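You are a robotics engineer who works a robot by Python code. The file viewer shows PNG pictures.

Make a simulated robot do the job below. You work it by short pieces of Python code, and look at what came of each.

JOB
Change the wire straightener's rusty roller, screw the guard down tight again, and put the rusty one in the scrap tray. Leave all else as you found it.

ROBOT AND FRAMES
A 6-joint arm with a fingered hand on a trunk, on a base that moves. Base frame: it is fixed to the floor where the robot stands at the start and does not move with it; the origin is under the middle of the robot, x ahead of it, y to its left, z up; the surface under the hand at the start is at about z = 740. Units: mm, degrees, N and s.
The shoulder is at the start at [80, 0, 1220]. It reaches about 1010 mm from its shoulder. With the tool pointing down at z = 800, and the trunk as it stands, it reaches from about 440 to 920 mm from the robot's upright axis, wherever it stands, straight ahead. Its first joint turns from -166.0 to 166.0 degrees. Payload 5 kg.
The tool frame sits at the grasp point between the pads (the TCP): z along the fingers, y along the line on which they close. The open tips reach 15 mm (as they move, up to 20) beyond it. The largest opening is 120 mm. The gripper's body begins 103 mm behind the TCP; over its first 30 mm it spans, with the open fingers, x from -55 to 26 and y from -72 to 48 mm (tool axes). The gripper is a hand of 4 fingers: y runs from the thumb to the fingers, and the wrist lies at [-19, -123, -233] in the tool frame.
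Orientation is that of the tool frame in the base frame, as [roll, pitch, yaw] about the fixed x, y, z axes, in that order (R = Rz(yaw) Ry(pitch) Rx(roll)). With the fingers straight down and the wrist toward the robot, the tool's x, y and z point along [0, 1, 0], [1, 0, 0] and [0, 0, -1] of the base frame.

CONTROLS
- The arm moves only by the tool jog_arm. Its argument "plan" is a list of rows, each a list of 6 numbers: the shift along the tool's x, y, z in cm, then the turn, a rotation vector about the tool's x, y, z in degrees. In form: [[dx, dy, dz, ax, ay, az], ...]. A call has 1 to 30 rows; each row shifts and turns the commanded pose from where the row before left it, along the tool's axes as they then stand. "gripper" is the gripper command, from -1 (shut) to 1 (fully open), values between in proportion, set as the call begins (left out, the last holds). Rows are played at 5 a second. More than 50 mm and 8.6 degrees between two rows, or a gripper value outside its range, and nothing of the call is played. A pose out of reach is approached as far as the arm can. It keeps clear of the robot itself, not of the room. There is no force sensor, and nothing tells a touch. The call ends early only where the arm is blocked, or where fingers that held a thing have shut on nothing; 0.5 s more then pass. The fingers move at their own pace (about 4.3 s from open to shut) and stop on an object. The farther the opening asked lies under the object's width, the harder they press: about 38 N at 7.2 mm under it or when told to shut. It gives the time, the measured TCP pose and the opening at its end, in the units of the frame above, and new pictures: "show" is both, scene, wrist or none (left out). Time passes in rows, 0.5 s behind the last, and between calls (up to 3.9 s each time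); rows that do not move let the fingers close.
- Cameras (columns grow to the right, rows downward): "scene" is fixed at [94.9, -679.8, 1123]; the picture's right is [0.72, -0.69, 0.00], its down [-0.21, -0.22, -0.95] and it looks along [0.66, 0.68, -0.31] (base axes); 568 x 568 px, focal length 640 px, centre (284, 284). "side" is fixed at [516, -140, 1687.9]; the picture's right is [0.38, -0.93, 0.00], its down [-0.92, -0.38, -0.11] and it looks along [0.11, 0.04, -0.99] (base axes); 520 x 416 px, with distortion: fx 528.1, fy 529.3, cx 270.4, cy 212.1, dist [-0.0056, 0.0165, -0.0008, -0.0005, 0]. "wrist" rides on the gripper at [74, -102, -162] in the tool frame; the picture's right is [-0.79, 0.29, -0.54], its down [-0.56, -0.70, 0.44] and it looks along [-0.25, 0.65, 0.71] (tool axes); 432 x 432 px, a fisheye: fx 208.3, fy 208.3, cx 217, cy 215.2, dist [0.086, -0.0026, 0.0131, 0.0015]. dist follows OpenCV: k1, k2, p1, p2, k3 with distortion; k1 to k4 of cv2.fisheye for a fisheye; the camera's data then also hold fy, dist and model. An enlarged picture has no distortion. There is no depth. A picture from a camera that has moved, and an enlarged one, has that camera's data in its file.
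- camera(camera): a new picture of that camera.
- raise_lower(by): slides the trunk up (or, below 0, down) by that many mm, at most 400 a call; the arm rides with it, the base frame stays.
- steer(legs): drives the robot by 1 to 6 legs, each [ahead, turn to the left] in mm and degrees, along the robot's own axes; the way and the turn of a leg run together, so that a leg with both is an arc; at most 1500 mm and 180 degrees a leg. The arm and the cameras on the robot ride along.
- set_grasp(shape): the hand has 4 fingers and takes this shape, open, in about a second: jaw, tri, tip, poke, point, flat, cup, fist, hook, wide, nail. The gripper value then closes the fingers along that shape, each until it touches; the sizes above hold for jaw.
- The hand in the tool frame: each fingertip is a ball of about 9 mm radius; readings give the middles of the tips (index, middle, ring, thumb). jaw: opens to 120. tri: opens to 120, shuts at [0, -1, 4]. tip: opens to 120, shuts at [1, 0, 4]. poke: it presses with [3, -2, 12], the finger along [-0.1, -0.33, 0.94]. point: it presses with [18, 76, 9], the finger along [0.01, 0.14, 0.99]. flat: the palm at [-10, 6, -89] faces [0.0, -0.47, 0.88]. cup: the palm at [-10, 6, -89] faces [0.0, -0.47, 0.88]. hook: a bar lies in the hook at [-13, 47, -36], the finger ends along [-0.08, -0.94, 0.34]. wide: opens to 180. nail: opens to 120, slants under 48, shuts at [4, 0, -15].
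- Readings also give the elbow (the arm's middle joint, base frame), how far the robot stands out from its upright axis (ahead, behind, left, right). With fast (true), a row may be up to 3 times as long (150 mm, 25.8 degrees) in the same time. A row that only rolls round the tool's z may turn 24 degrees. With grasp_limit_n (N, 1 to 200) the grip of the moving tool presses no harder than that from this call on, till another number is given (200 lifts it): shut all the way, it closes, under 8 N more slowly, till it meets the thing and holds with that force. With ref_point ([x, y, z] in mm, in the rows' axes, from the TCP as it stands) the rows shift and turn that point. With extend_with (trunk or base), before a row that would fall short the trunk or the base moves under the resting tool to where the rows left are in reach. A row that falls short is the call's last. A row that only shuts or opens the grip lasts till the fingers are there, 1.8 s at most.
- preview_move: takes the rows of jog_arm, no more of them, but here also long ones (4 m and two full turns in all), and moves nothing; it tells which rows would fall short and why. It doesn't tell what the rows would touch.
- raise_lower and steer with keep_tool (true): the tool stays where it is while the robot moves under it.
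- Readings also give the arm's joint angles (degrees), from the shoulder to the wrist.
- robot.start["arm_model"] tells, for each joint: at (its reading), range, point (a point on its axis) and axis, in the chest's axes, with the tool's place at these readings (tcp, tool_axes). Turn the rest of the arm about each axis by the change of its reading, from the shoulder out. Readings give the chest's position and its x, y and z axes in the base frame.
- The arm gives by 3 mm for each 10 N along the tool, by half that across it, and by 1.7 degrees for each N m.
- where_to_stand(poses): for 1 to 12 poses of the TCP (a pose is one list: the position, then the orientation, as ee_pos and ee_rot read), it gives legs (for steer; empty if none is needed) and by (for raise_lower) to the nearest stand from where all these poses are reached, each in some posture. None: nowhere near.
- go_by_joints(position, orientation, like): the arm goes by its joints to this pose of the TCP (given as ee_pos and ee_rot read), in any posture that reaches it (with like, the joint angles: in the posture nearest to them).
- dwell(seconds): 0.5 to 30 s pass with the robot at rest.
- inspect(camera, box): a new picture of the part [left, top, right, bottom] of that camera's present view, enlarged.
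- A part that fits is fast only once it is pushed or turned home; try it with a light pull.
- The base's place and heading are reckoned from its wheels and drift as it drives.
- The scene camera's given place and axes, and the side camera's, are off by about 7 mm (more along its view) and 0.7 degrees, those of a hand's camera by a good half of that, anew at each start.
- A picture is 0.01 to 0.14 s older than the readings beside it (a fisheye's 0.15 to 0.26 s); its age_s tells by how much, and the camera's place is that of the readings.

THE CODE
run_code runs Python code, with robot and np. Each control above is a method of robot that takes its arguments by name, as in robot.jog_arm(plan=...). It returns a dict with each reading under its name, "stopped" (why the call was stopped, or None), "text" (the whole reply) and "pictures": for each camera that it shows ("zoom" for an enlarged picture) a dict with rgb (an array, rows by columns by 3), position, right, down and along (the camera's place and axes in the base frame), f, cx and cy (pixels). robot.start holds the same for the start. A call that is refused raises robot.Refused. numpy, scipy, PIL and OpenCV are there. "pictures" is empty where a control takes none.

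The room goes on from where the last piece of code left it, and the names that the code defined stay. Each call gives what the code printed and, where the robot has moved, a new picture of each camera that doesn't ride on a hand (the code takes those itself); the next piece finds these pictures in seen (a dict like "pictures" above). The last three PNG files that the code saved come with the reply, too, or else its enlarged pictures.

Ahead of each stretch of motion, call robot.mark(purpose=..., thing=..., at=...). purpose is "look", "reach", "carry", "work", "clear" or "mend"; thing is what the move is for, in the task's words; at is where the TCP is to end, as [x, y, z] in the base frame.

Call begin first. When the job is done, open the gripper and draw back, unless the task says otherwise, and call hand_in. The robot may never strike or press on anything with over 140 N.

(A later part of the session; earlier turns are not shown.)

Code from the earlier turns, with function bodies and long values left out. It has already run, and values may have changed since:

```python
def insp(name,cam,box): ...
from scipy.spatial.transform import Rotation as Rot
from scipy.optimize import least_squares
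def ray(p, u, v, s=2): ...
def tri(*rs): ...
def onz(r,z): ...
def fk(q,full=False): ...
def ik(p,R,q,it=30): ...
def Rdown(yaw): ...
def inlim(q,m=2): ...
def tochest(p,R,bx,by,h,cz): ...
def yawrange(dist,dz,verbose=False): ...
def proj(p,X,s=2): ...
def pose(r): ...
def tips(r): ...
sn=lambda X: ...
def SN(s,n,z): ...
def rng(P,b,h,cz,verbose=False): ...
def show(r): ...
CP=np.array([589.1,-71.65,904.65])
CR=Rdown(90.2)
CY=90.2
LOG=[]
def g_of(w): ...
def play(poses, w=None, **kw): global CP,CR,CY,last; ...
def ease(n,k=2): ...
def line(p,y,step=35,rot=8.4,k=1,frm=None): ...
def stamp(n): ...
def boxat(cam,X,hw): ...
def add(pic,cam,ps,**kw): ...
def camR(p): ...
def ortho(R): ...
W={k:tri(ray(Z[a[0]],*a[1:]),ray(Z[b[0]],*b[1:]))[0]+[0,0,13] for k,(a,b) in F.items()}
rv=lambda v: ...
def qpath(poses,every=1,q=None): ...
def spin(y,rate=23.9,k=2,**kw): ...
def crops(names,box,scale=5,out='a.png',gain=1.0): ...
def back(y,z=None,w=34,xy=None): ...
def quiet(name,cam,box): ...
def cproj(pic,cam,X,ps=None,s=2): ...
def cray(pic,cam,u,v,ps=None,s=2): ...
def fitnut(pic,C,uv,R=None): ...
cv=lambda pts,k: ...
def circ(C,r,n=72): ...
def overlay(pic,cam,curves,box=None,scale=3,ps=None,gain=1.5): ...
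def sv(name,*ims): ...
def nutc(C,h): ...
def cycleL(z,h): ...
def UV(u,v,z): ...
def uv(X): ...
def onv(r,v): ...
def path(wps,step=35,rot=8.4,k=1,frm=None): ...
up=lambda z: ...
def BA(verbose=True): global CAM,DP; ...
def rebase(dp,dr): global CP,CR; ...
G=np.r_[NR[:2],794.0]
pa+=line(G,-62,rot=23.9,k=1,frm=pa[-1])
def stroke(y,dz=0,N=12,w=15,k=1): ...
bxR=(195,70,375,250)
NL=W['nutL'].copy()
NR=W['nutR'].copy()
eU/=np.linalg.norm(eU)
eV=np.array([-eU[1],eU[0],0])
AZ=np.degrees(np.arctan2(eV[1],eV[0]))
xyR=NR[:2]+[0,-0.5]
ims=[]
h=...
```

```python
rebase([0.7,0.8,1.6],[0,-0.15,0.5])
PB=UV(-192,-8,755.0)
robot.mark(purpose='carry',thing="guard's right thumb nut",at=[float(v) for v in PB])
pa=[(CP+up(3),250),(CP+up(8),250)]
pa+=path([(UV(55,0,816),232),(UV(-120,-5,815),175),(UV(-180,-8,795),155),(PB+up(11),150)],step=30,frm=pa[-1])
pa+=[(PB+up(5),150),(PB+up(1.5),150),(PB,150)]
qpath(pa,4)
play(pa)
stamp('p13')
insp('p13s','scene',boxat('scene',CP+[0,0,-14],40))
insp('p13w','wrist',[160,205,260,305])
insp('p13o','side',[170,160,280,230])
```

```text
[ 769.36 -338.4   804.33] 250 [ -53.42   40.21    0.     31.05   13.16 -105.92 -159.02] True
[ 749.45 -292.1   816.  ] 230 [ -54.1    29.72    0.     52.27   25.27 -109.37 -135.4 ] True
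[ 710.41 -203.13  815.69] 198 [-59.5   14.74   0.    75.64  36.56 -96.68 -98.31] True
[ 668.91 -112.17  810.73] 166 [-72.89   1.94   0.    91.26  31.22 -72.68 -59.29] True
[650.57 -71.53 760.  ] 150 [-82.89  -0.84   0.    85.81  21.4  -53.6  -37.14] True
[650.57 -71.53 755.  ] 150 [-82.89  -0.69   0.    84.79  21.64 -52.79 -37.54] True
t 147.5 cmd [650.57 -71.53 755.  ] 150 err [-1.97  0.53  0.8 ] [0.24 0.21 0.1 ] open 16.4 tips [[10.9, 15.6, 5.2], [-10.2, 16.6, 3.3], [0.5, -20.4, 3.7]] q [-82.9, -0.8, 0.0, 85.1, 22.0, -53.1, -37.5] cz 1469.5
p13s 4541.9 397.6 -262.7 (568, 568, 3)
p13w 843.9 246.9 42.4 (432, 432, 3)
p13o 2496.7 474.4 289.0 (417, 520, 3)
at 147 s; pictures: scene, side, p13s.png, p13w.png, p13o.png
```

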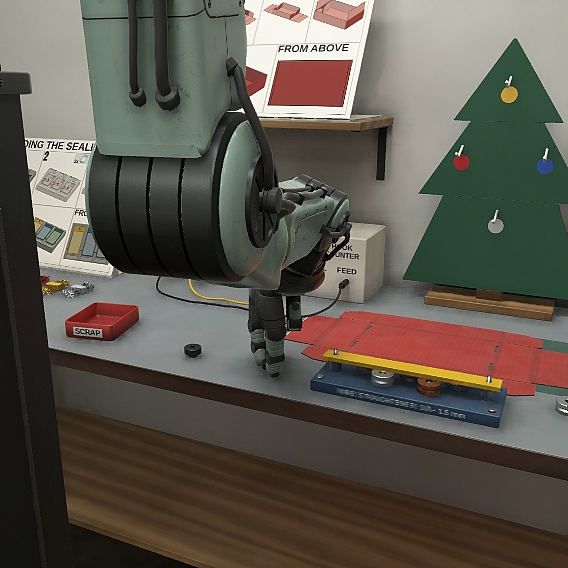

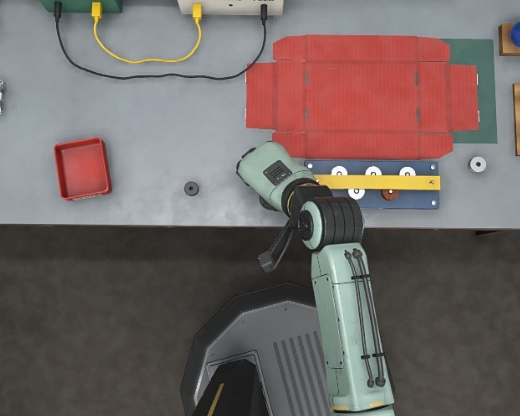

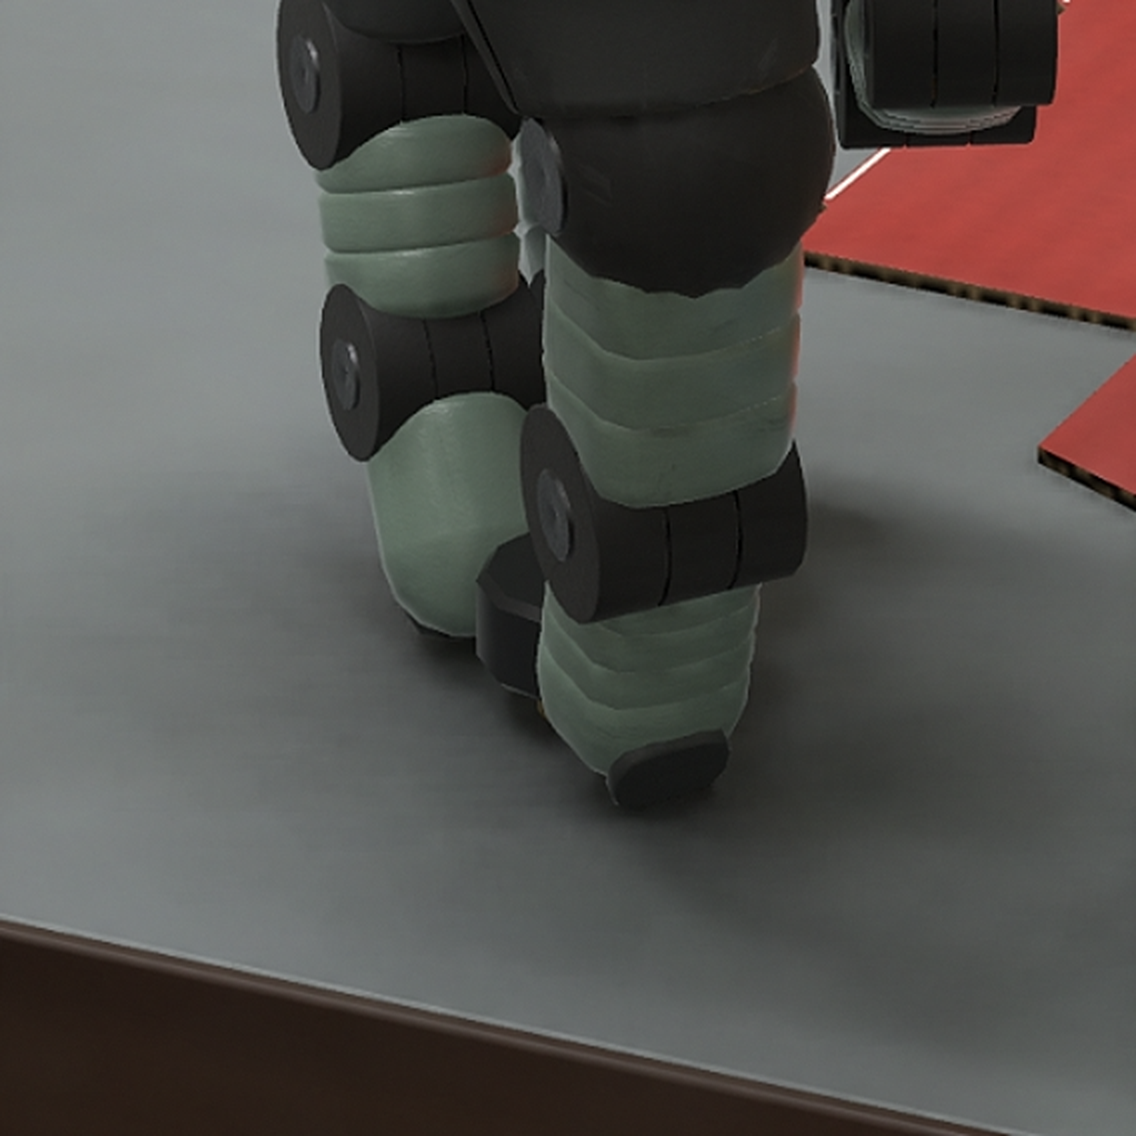

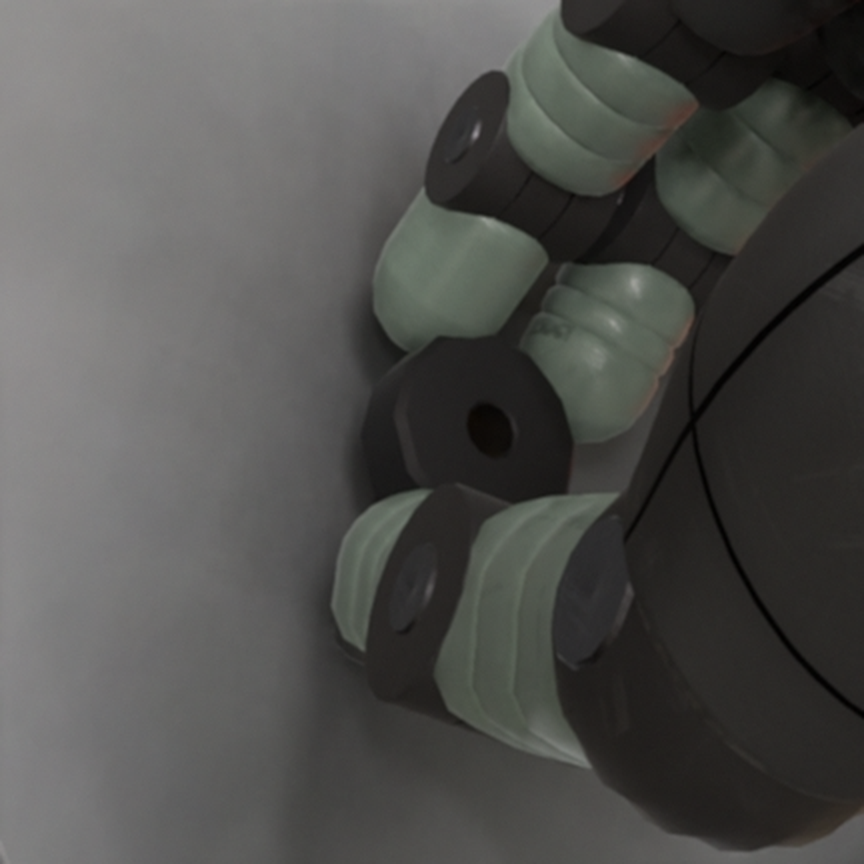

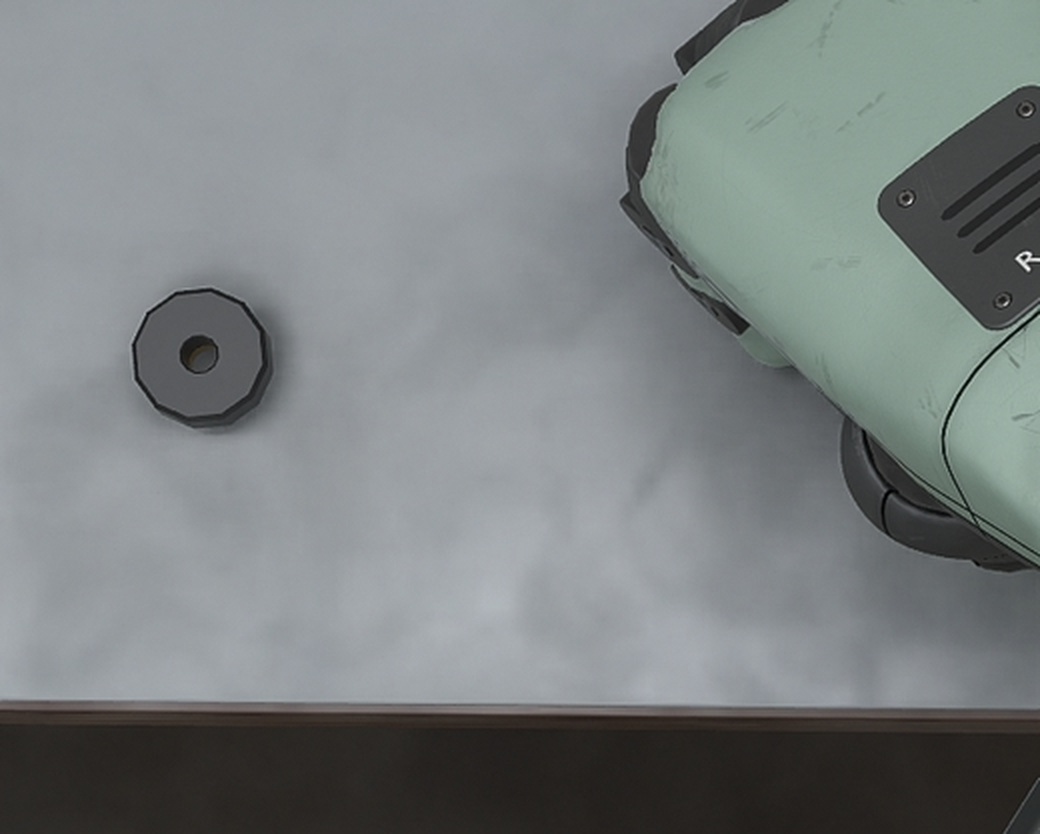

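```python
CT=0.0
def Rof(y,t=0): return Rdown(y)@rv([t,0,0])
def play(poses,w=None,**kw):
    global CP,CR,CY,CT,last
    rows=[];P,R=CP.copy(),CR.copy();t=CT
    for ps in poses:
        p,y=ps[:2];t=ps[2] if len(ps)>2 else t
        R2=ps[3] if len(ps)>3 else Rof(y,t);p=np.array(p,float)
        rows.append([round(float(v),5)+0.0 for v in np.r_[R.T@(p-P)/10,np.degrees(Rot.from_matrix(R.T@R2).as_rotvec())]])
        P,R=p,R2
    if w is not None: kw['gripper']=g_of(w)
    r=robot.jog_arm(plan=rows,**kw)
    CP,CR,CY,CT=P,R,poses[-1][1],t;last=r
    e=np.array(r['ee_pos'])-CP;er=np.degrees(Rot.from_matrix(pose(r)[1]@CR.T).as_rotvec())
    LOG.append((CP.copy(),CY,e,er,r))
    print('t',r['time_s'],'cmd',CP,round(CY,1),'err',e,er,'open',r['opening'],'tips',[r['fingertips'][i] for i in (0,1,3)],'q',r['joint angles'],'cz',r['chest position'][2])
    if r['stopped']: print('STOPPED',r['stopped']);raise RuntimeError(r['text'])
    return r
def tilted(pa,t1,t0=None):
    t0=CT if t0 is None else t0
    return [(p[0],p[1],t0+(t1-t0)*u) for p,u in zip(pa,ease(len(pa),1))]
robot.mark(purpose='clear',thing="guard's right thumb nut",at=[float(v) for v in PB+up(25)])
play([(CP.copy(),CY),(CP+up(1),CY),(CP+up(8),CY),(CP+up(24),CY)],w=40)
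YG=90+AZ
GG=UV(0,0,781.7)
robot.mark(purpose='reach',thing="guard",at=[float(v) for v in GG])
play(tilted(path([(UV(-150,-6,812),140),(UV(-40,0,815),118),(GG+up(20),YG)],step=30),-10))
insp('p14w','wrist',[140,190,280,330])
insp('p14s','scene',[355,310,455,410])
insp('p14o','side',[175,150,285,220])
```

```text
t 149.7 cmd [650.57 -71.53 779.  ] 150 err [-2.77  1.23  1.1 ] [0.32 0.16 0.1 ] open 40.0 tips [[11.0, 29.4, 4.1], [-11.2, 29.4, 3.8], [-0.1, -29.3, 3.6]] q [-82.9, -1.6, 0.0, 89.9, 20.9, -56.8, -35.8] cz 1469.5
t 151.9 cmd [ 730.75 -246.17  801.7 ] 112.3 err [-2.15 -2.63 -0.5 ] [ 0.22 -0.02  0.02] open 40.0 tips [[11.0, 29.4, 4.1], [-11.2, 29.4, 3.8], [-0.1, -29.3, 3.6]] q [-61.3, -10.6, 0.0, 98.4, 14.5, -42.5, -19.8] cz 1469.5
p14w 575.1 238.8 73.9 (432, 432, 3)
p14s 3633.5 -403.3 -147.7 (568, 568, 3)
p14o 2494.8 450.7 336.4 (417, 520, 3)
at 152 s; pictures: scene, side, p14w.png, p14s.png, p14o.png
```

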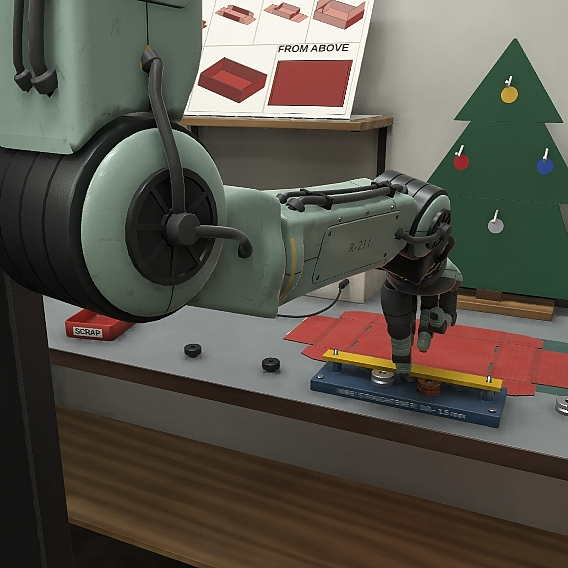

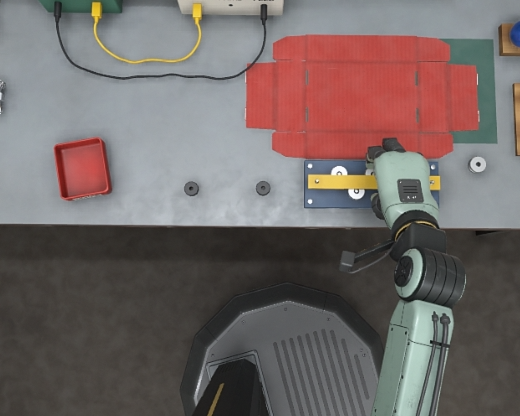

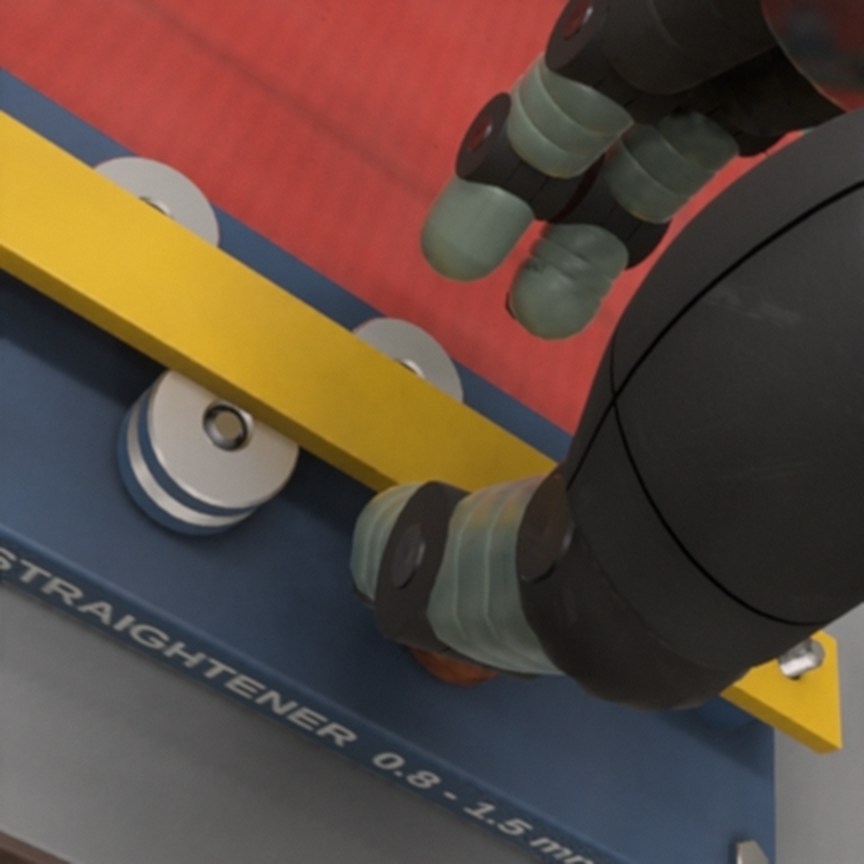

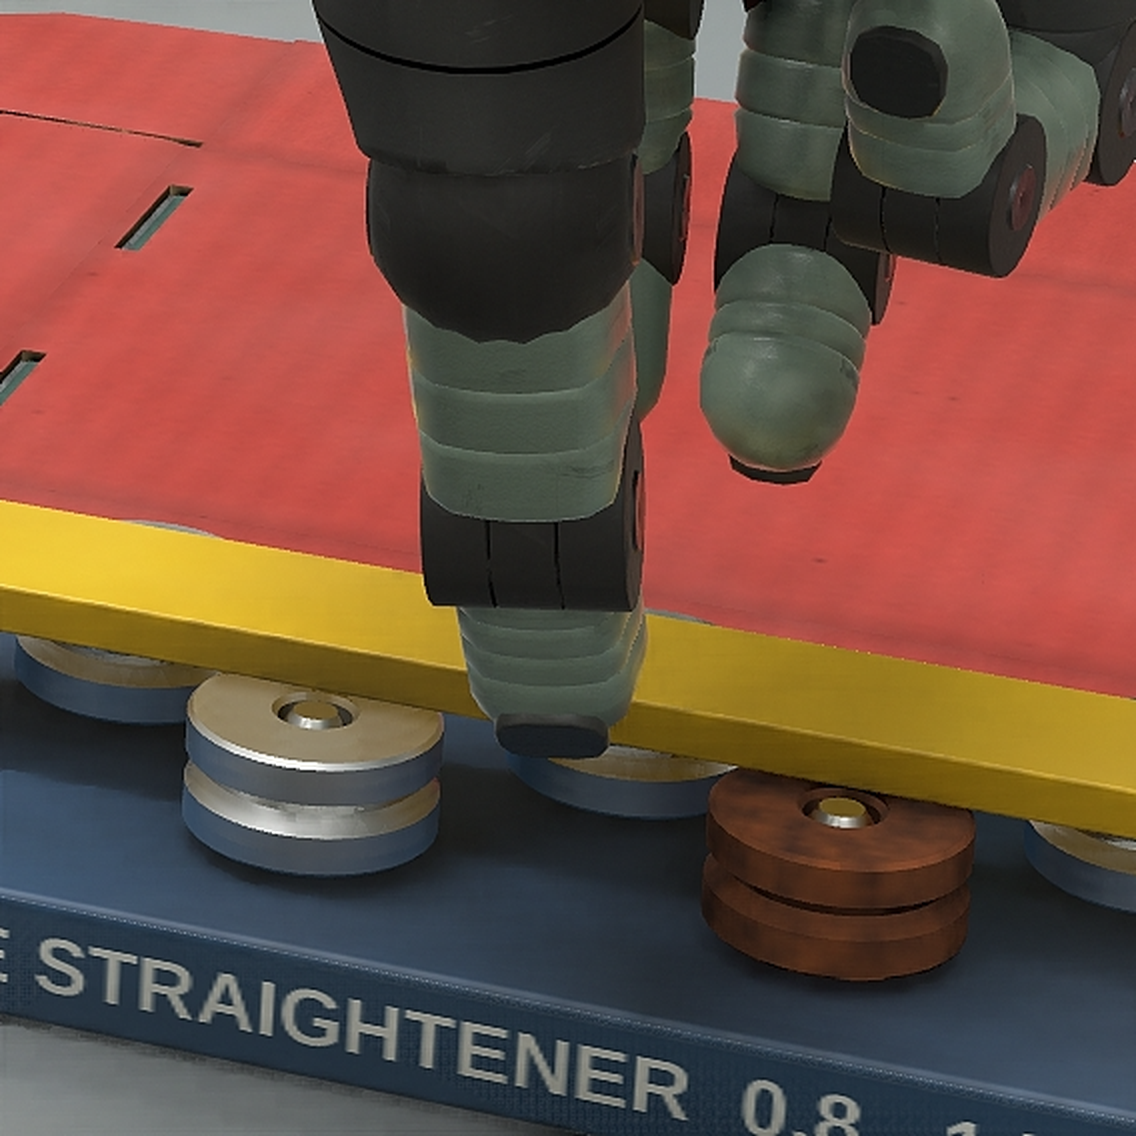

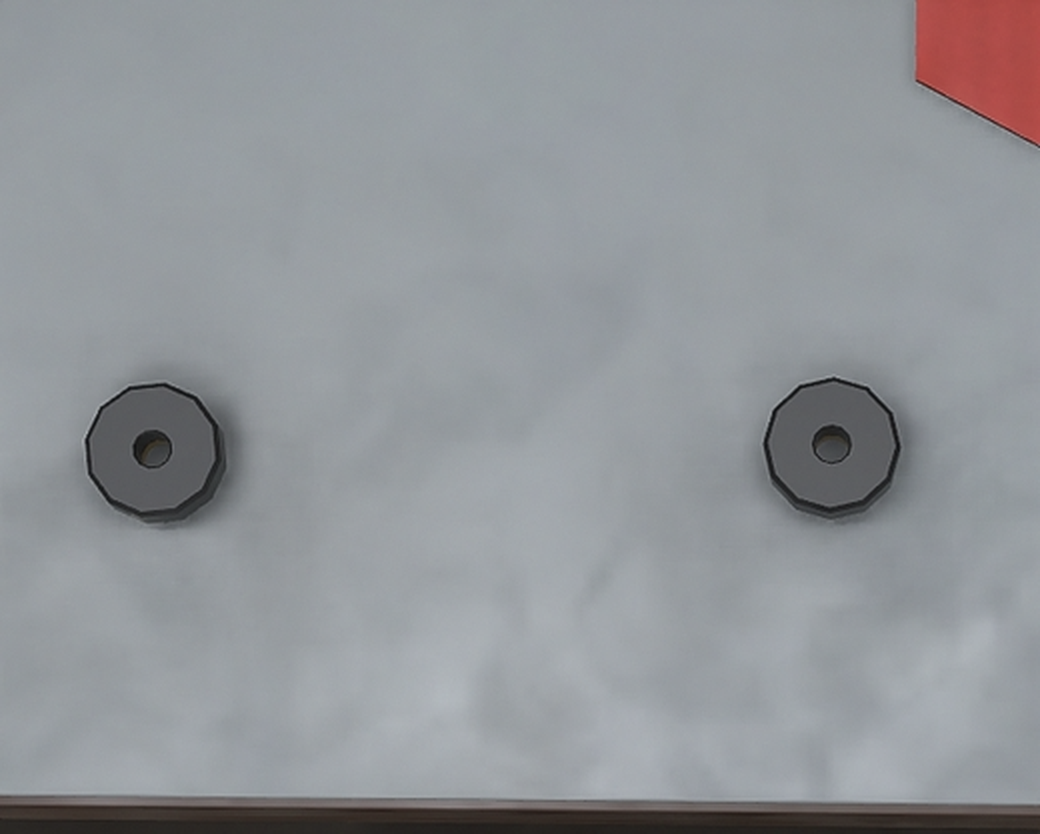

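```python
insp('p14h','side',[380,168,440,216])
insp('p14n','scene',[175,305,290,420])
```

```text
p14h 4566.3 -948.2 381.7 (417, 520, 3)
p14n 3159.6 538.4 -103.7 (568, 568, 3)
at 152 s; pictures: p14h.png, p14n.png
```

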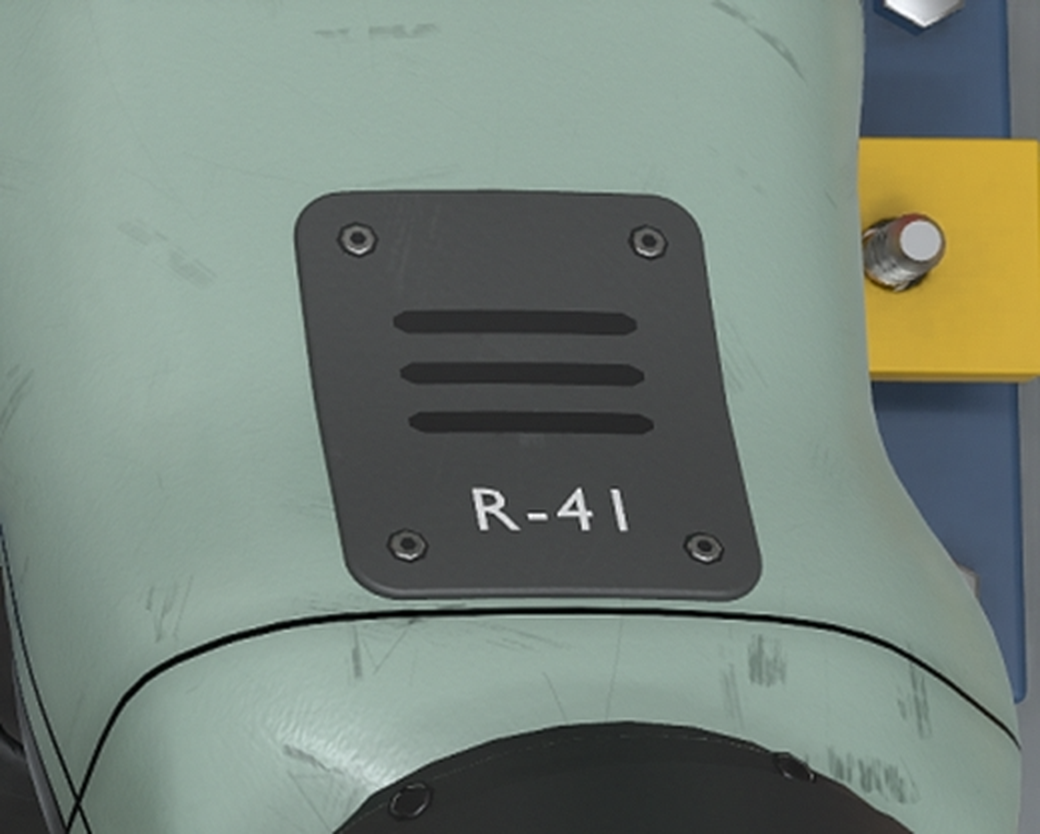

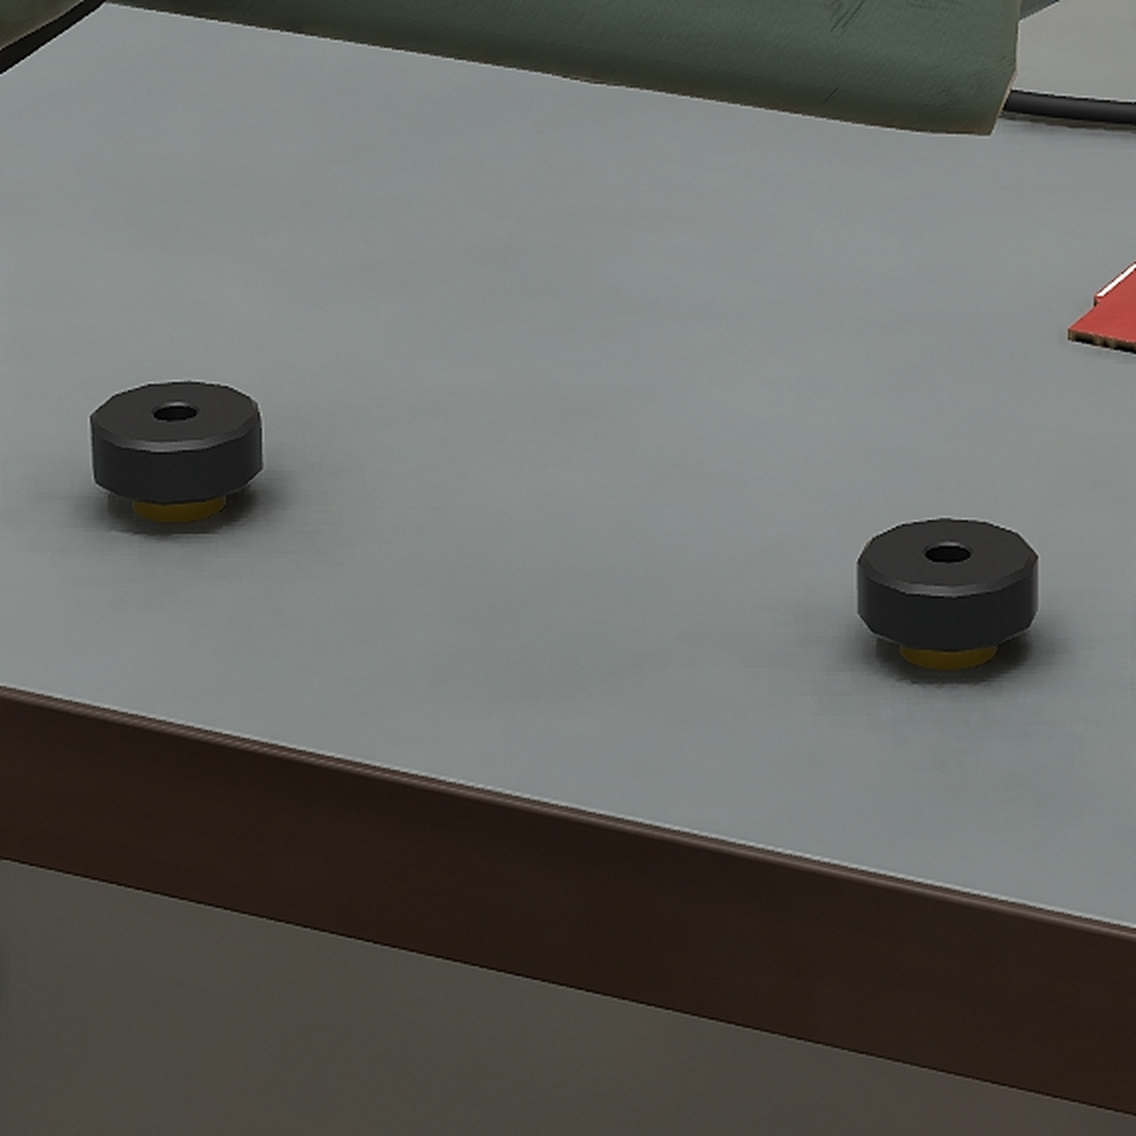

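```python
def locate(obs):
    # obs: (pic,cam,feature,u,v) -> true hand pose
    rp,rR=pose(last);rd=np.r_[rp-CP,np.degrees(Rot.from_matrix(rR@CR.T).as_rotvec())]
    def res(x,pr=False):
        ps=(CP+x[:3],rv(x[3:])@CR);out=[]
        for pic,c,k,u,v in obs:
            X=ps[0]+ps[1]@np.array(last['fingertips'][int(k[1])]) if k[0]=='T' else ps[0]+ps[1]@W[k] if k[0]=='H' else W[k]
            o,d=cray(pic,c,u,v,ps);e=np.cross(X-o,d)
            if pr: print('  ',k,round(np.linalg.norm(e),2),end='')
            out+=list(e/(0.7 if k[0]=='T' else 0.3 if k[0]=='g' else 0.2))
        return np.r_[out,(x-rd)/[.8,.8,.8,.13,.13,.13],x/[2.5,2.5,2.5,.4,.4,.4]]
    s=least_squares(res,np.zeros(6));res(s.x,True);print('\noffset',s.x,'reading',rd)
    return s.x,(CP+s.x[:3],rv(s.x[3:])@CR)
def O(pic,cam,**kw): return [(pic,cam,k,*v) for k,v in kw.items()]
x,ps=locate(O('p14h','side',HA=(358,238),HB=(649,241),HC=(408,544),HD=(705,546))+O('p14w','wrist',roll=(228,424),gFR=(841,745))+O('p14s','scene',T1=(778,393)))
NA,e=tri(cray('p14n','scene',175,411),cray('p14o','side',153,448));print(NA,uv(NA),e)
NB,e=tri(cray('p14n','scene',947,552),cray('p14o','side',832,444));print(NB,uv(NB),e)
print('studL top',uv(onv(cray('studL','scene',512,338),0)),'studR',uv(onz(cray('p14h','side',921,239),786.3)))
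```

```text
HA 0.22   HB 0.09   HC 0.04   HD 0.12   roll 0.44   gFR 0.45   T1 1.43
offset [-1.85 -1.78 -0.03  0.18 -0.11 -0.16] reading [-2.15 -2.63 -0.5   0.22 -0.02  0.02]
[599.35  47.4  754.36] [-321.47  -10.31  754.36] [np.float64(0.35551525410887125), np.float64(0.3555152541090181)]
[649.73 -70.09 754.39] [-193.65   -8.23  754.39] [np.float64(0.22996588670037185), np.float64(0.22996588670024248)]
studL top [-100.09    0.    786.33] studR [100.36   0.08 786.3 ]
at 152 s; pictures: none, as the robot has not moved
```

```python
rebase(x[:3],0.6*x[3:])
play([(GG+up(13),YG),(GG+up(5),YG),(GG+up(1),YG),(GG,YG)],w=33)
play([(GG,YG),(GG,YG)],w=15,grasp_limit_n=18)
insp('p15w','wrist',[150,200,270,320])
insp('p15s','scene',[365,330,455,420])
```

```text
t 153.2 cmd [ 730.75 -246.17  781.7 ] 112.3 err [0.15 2.07 0.7 ] [0.05 0.13 0.22] open 33.1 tips [[10.8, 23.8, 4.7], [-10.2, 24.2, 4.0], [0.5, -24.0, 3.1]] q [-61.9, -9.7, 0.0, 94.3, 14.8, -39.3, -20.2] cz 1469.5
t 154.9 cmd [ 730.75 -246.17  781.7 ] 112.3 err [0.05 0.47 1.  ] [0.18 0.08 0.22] open 19.9 tips [[10.2, 19.3, 4.9], [-10.5, 18.2, 4.0], [-0.4, -20.7, 3.2]] q [-61.8, -9.8, 0.0, 94.4, 14.9, -39.3, -20.2] cz 1468.0
p15w 686.3 242.3 52.0 (432, 432, 3)
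p15s 4037.3 -511.2 -290.3 (568, 568, 3)
at 155 s; pictures: scene, side, p15w.png, p15s.png
```

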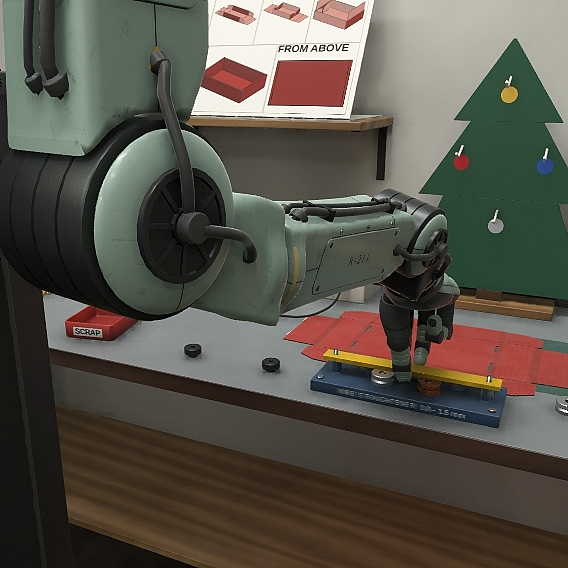

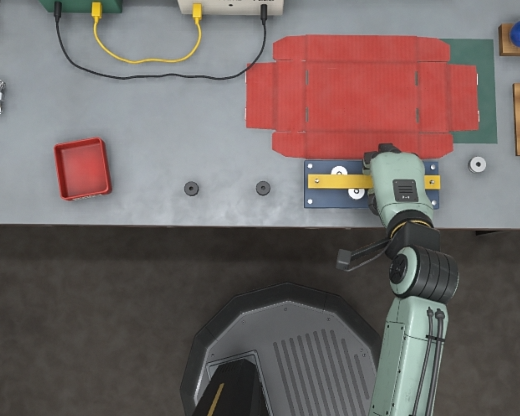

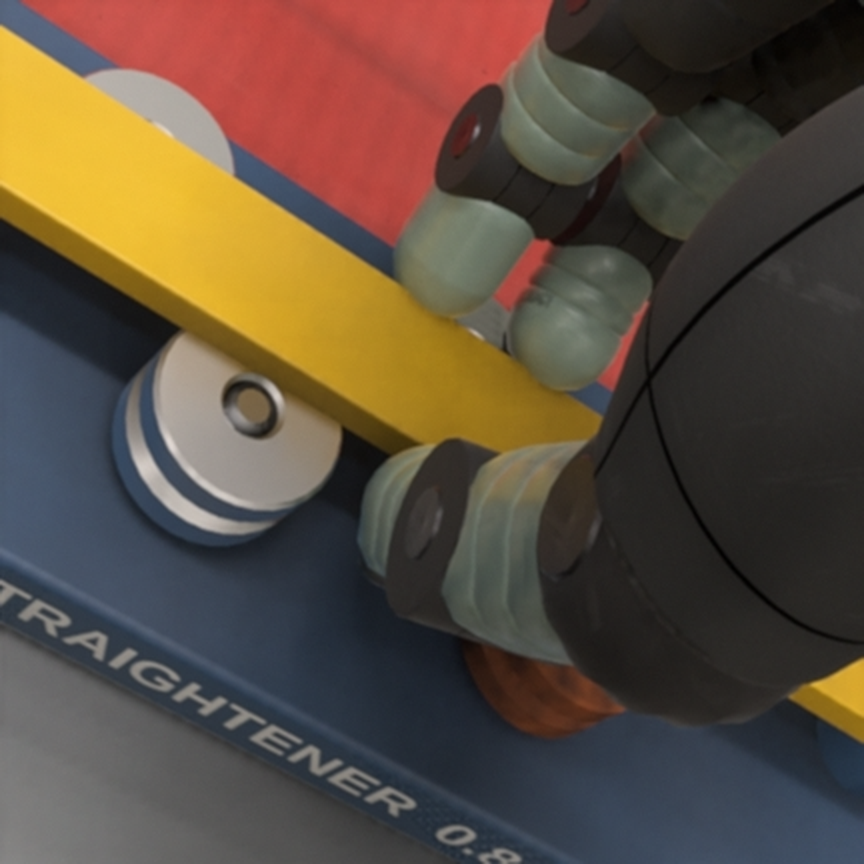

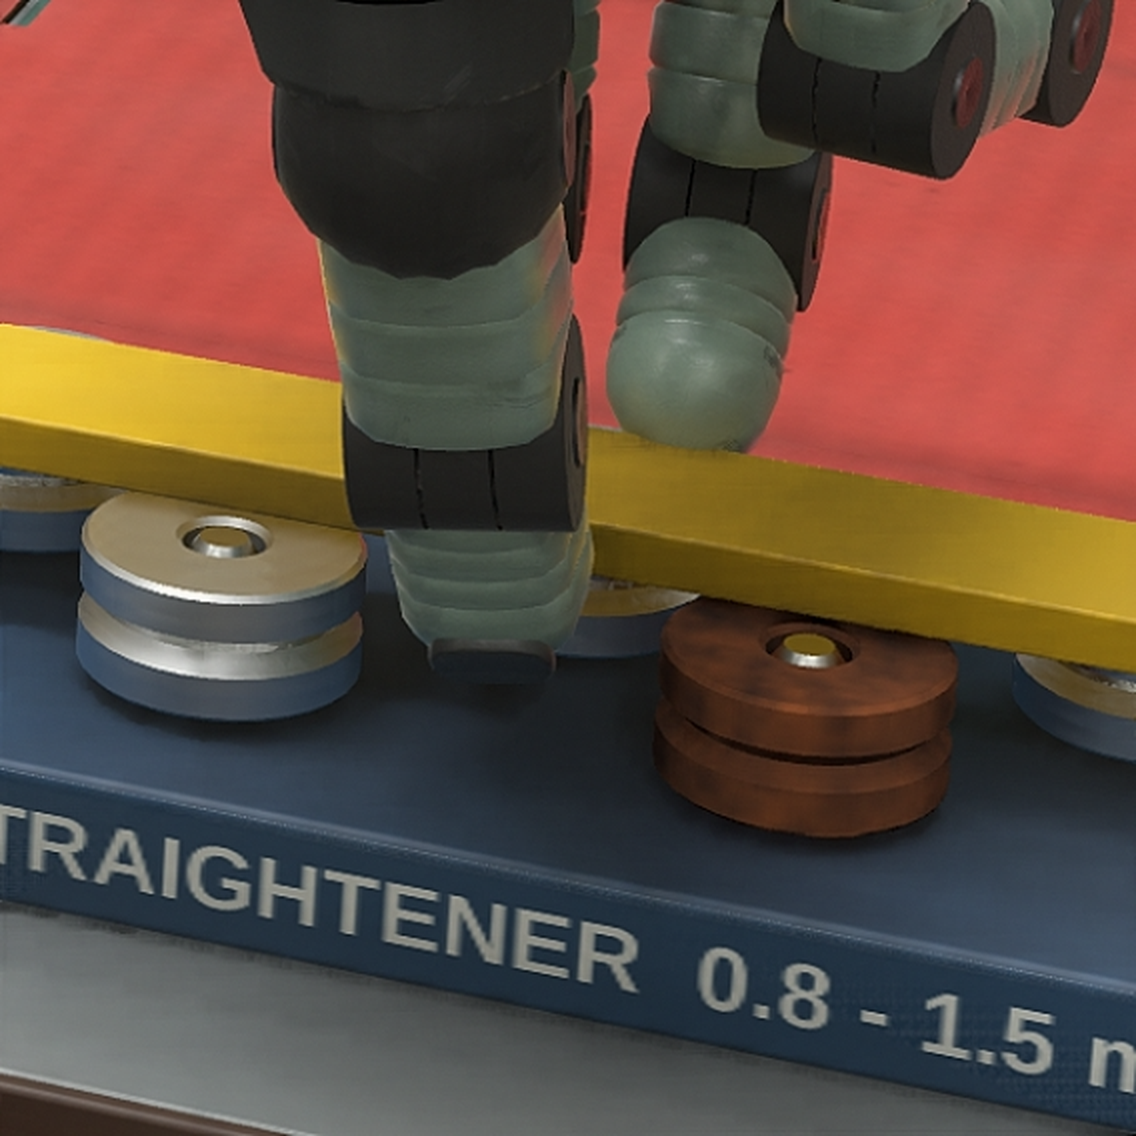

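```python
print('middle tip',uv(onv(cray('p15s','scene',693,372),19.3)))
GP=np.r_[((NA+NB)/2)[:2],GG[2]-(772.3-754.4)]
robot.mark(purpose='carry',thing="guard",at=[float(v) for v in GP])
play([(GG+up(1.5),YG),(GG+up(4),YG),(GG+up(7),YG),(GG+up(9),YG)])
insp('p16w','wrist',[150,200,270,320])
insp('p16s','scene',[310,290,520,450])
```

```text
middle tip [  9.72  19.3  783.39]
t 156.2 cmd [ 730.75 -246.17  790.7 ] 112.3 err [-1.45  0.47 -1.9 ] [-0.1   0.5   0.22] open 16.1 tips [[9.8, 12.3, 3.1], [-12.2, 16.1, 3.2], [0.2, -17.6, 2.7]] q [-61.8, -10.0, 0.0, 95.7, 14.4, -40.9, -19.7] cz 1467.9
p16w 686.3 242.3 52.0 (432, 432, 3)
p16s 1730.3 -70.3 51.4 (568, 568, 3)
at 156 s; pictures: scene, side, p16w.png, p16s.png
```

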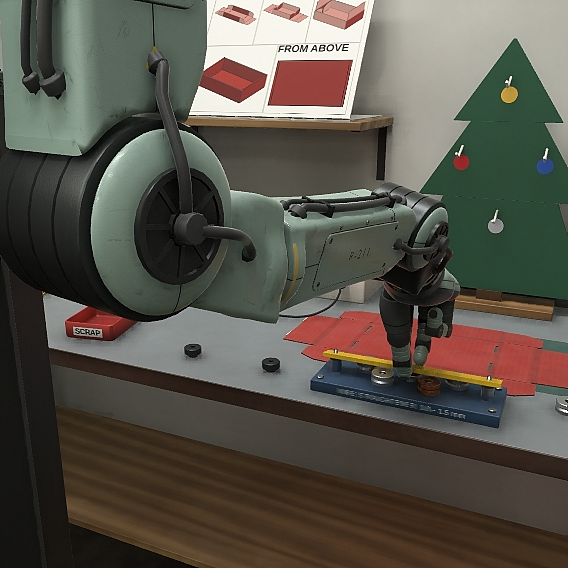

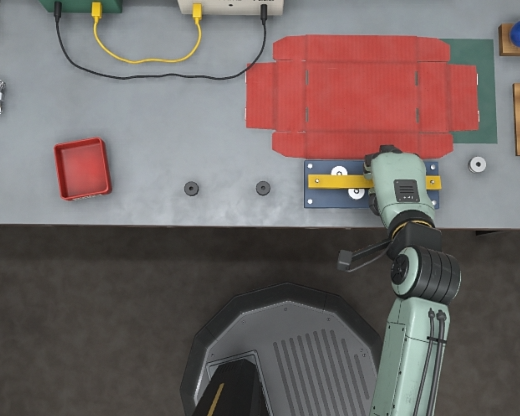

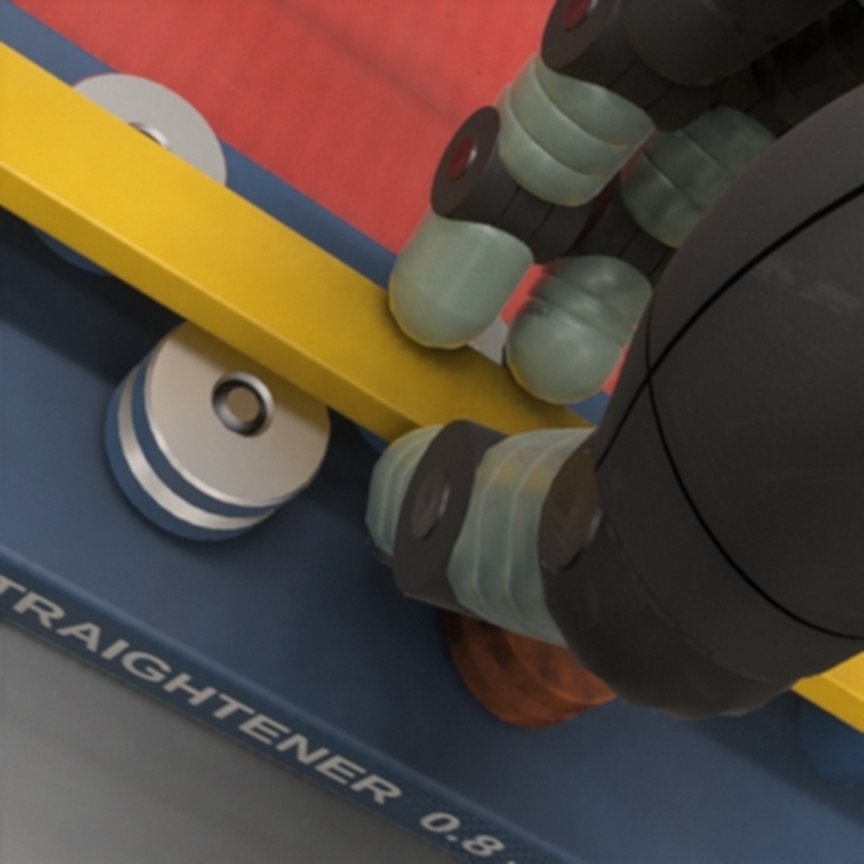

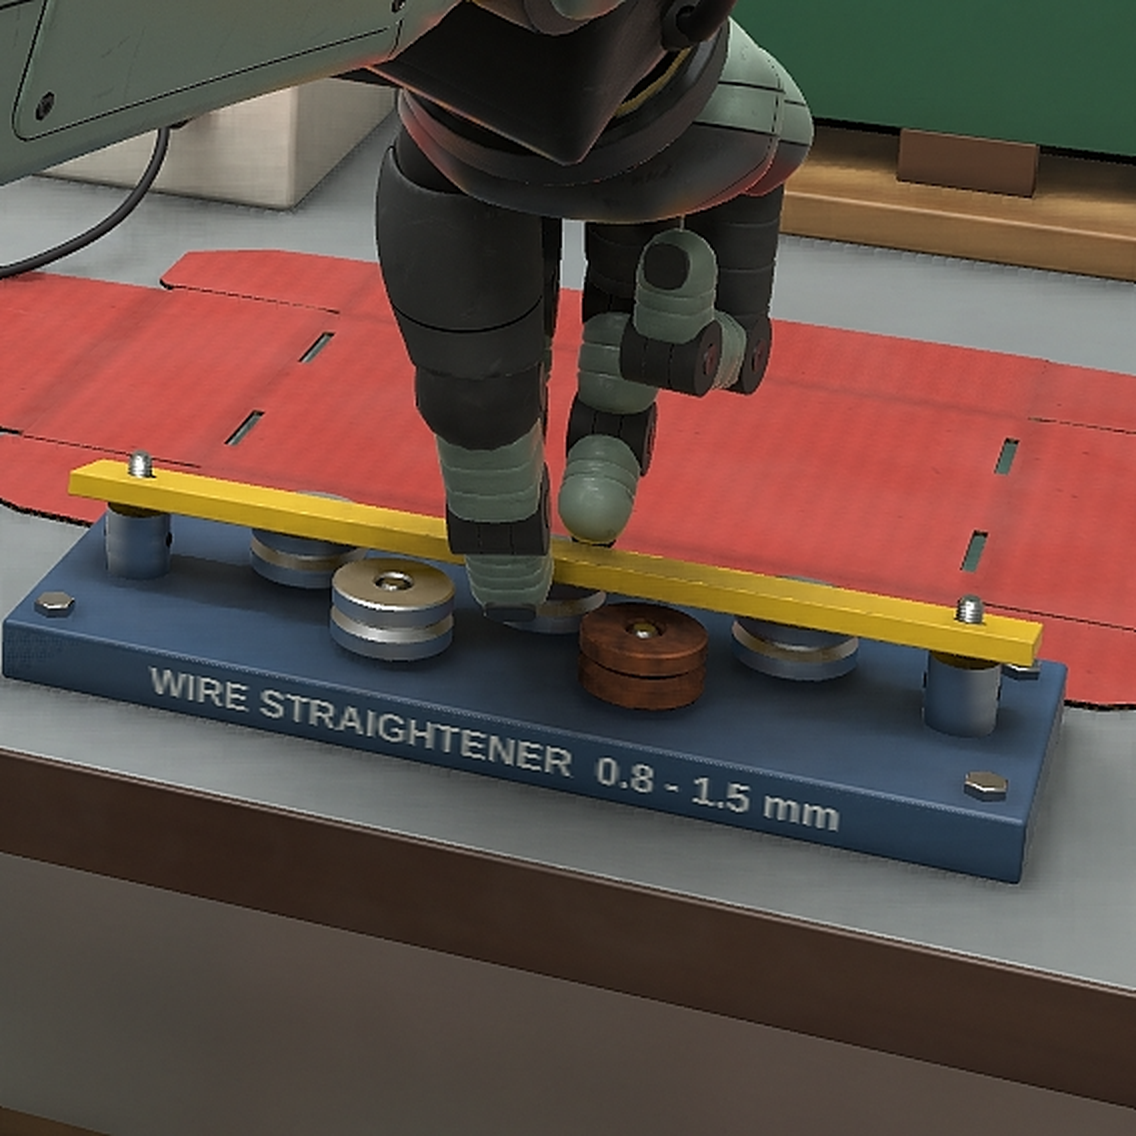

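```python
GG=UV(0,0,778.7)
robot.mark(purpose='mend',thing="guard: grip it lower",at=[float(v) for v in GG])
play([(GG+up(9),YG),(GG+up(8),YG),(GG+up(7),YG),(GG+up(4),YG),(GG+up(1),YG),(GG,YG)],w=34)
insp('p17w','wrist',[150,200,270,320])
insp('p17s','scene',[365,330,455,420])
insp('p17h','side',[375,168,435,216])
```

```text
t 157.9 cmd [ 730.75 -246.17  778.7 ] 112.3 err [2.25 3.07 1.7 ] [ 0.15 -0.37  0.12] open 36.1 tips [[11.2, 25.8, 5.1], [-11.5, 23.7, 2.8], [0.3, -28.2, 3.5]] q [-62.1, -9.5, 0.0, 93.6, 14.8, -38.3, -20.1] cz 1468.1
p17w 686.3 242.3 52.0 (432, 432, 3)
p17s 4037.3 -511.2 -290.3 (568, 568, 3)
p17h 4566.3 -904.9 381.7 (417, 520, 3)
at 158 s; pictures: scene, side, p17w.png, p17s.png, p17h.png
```

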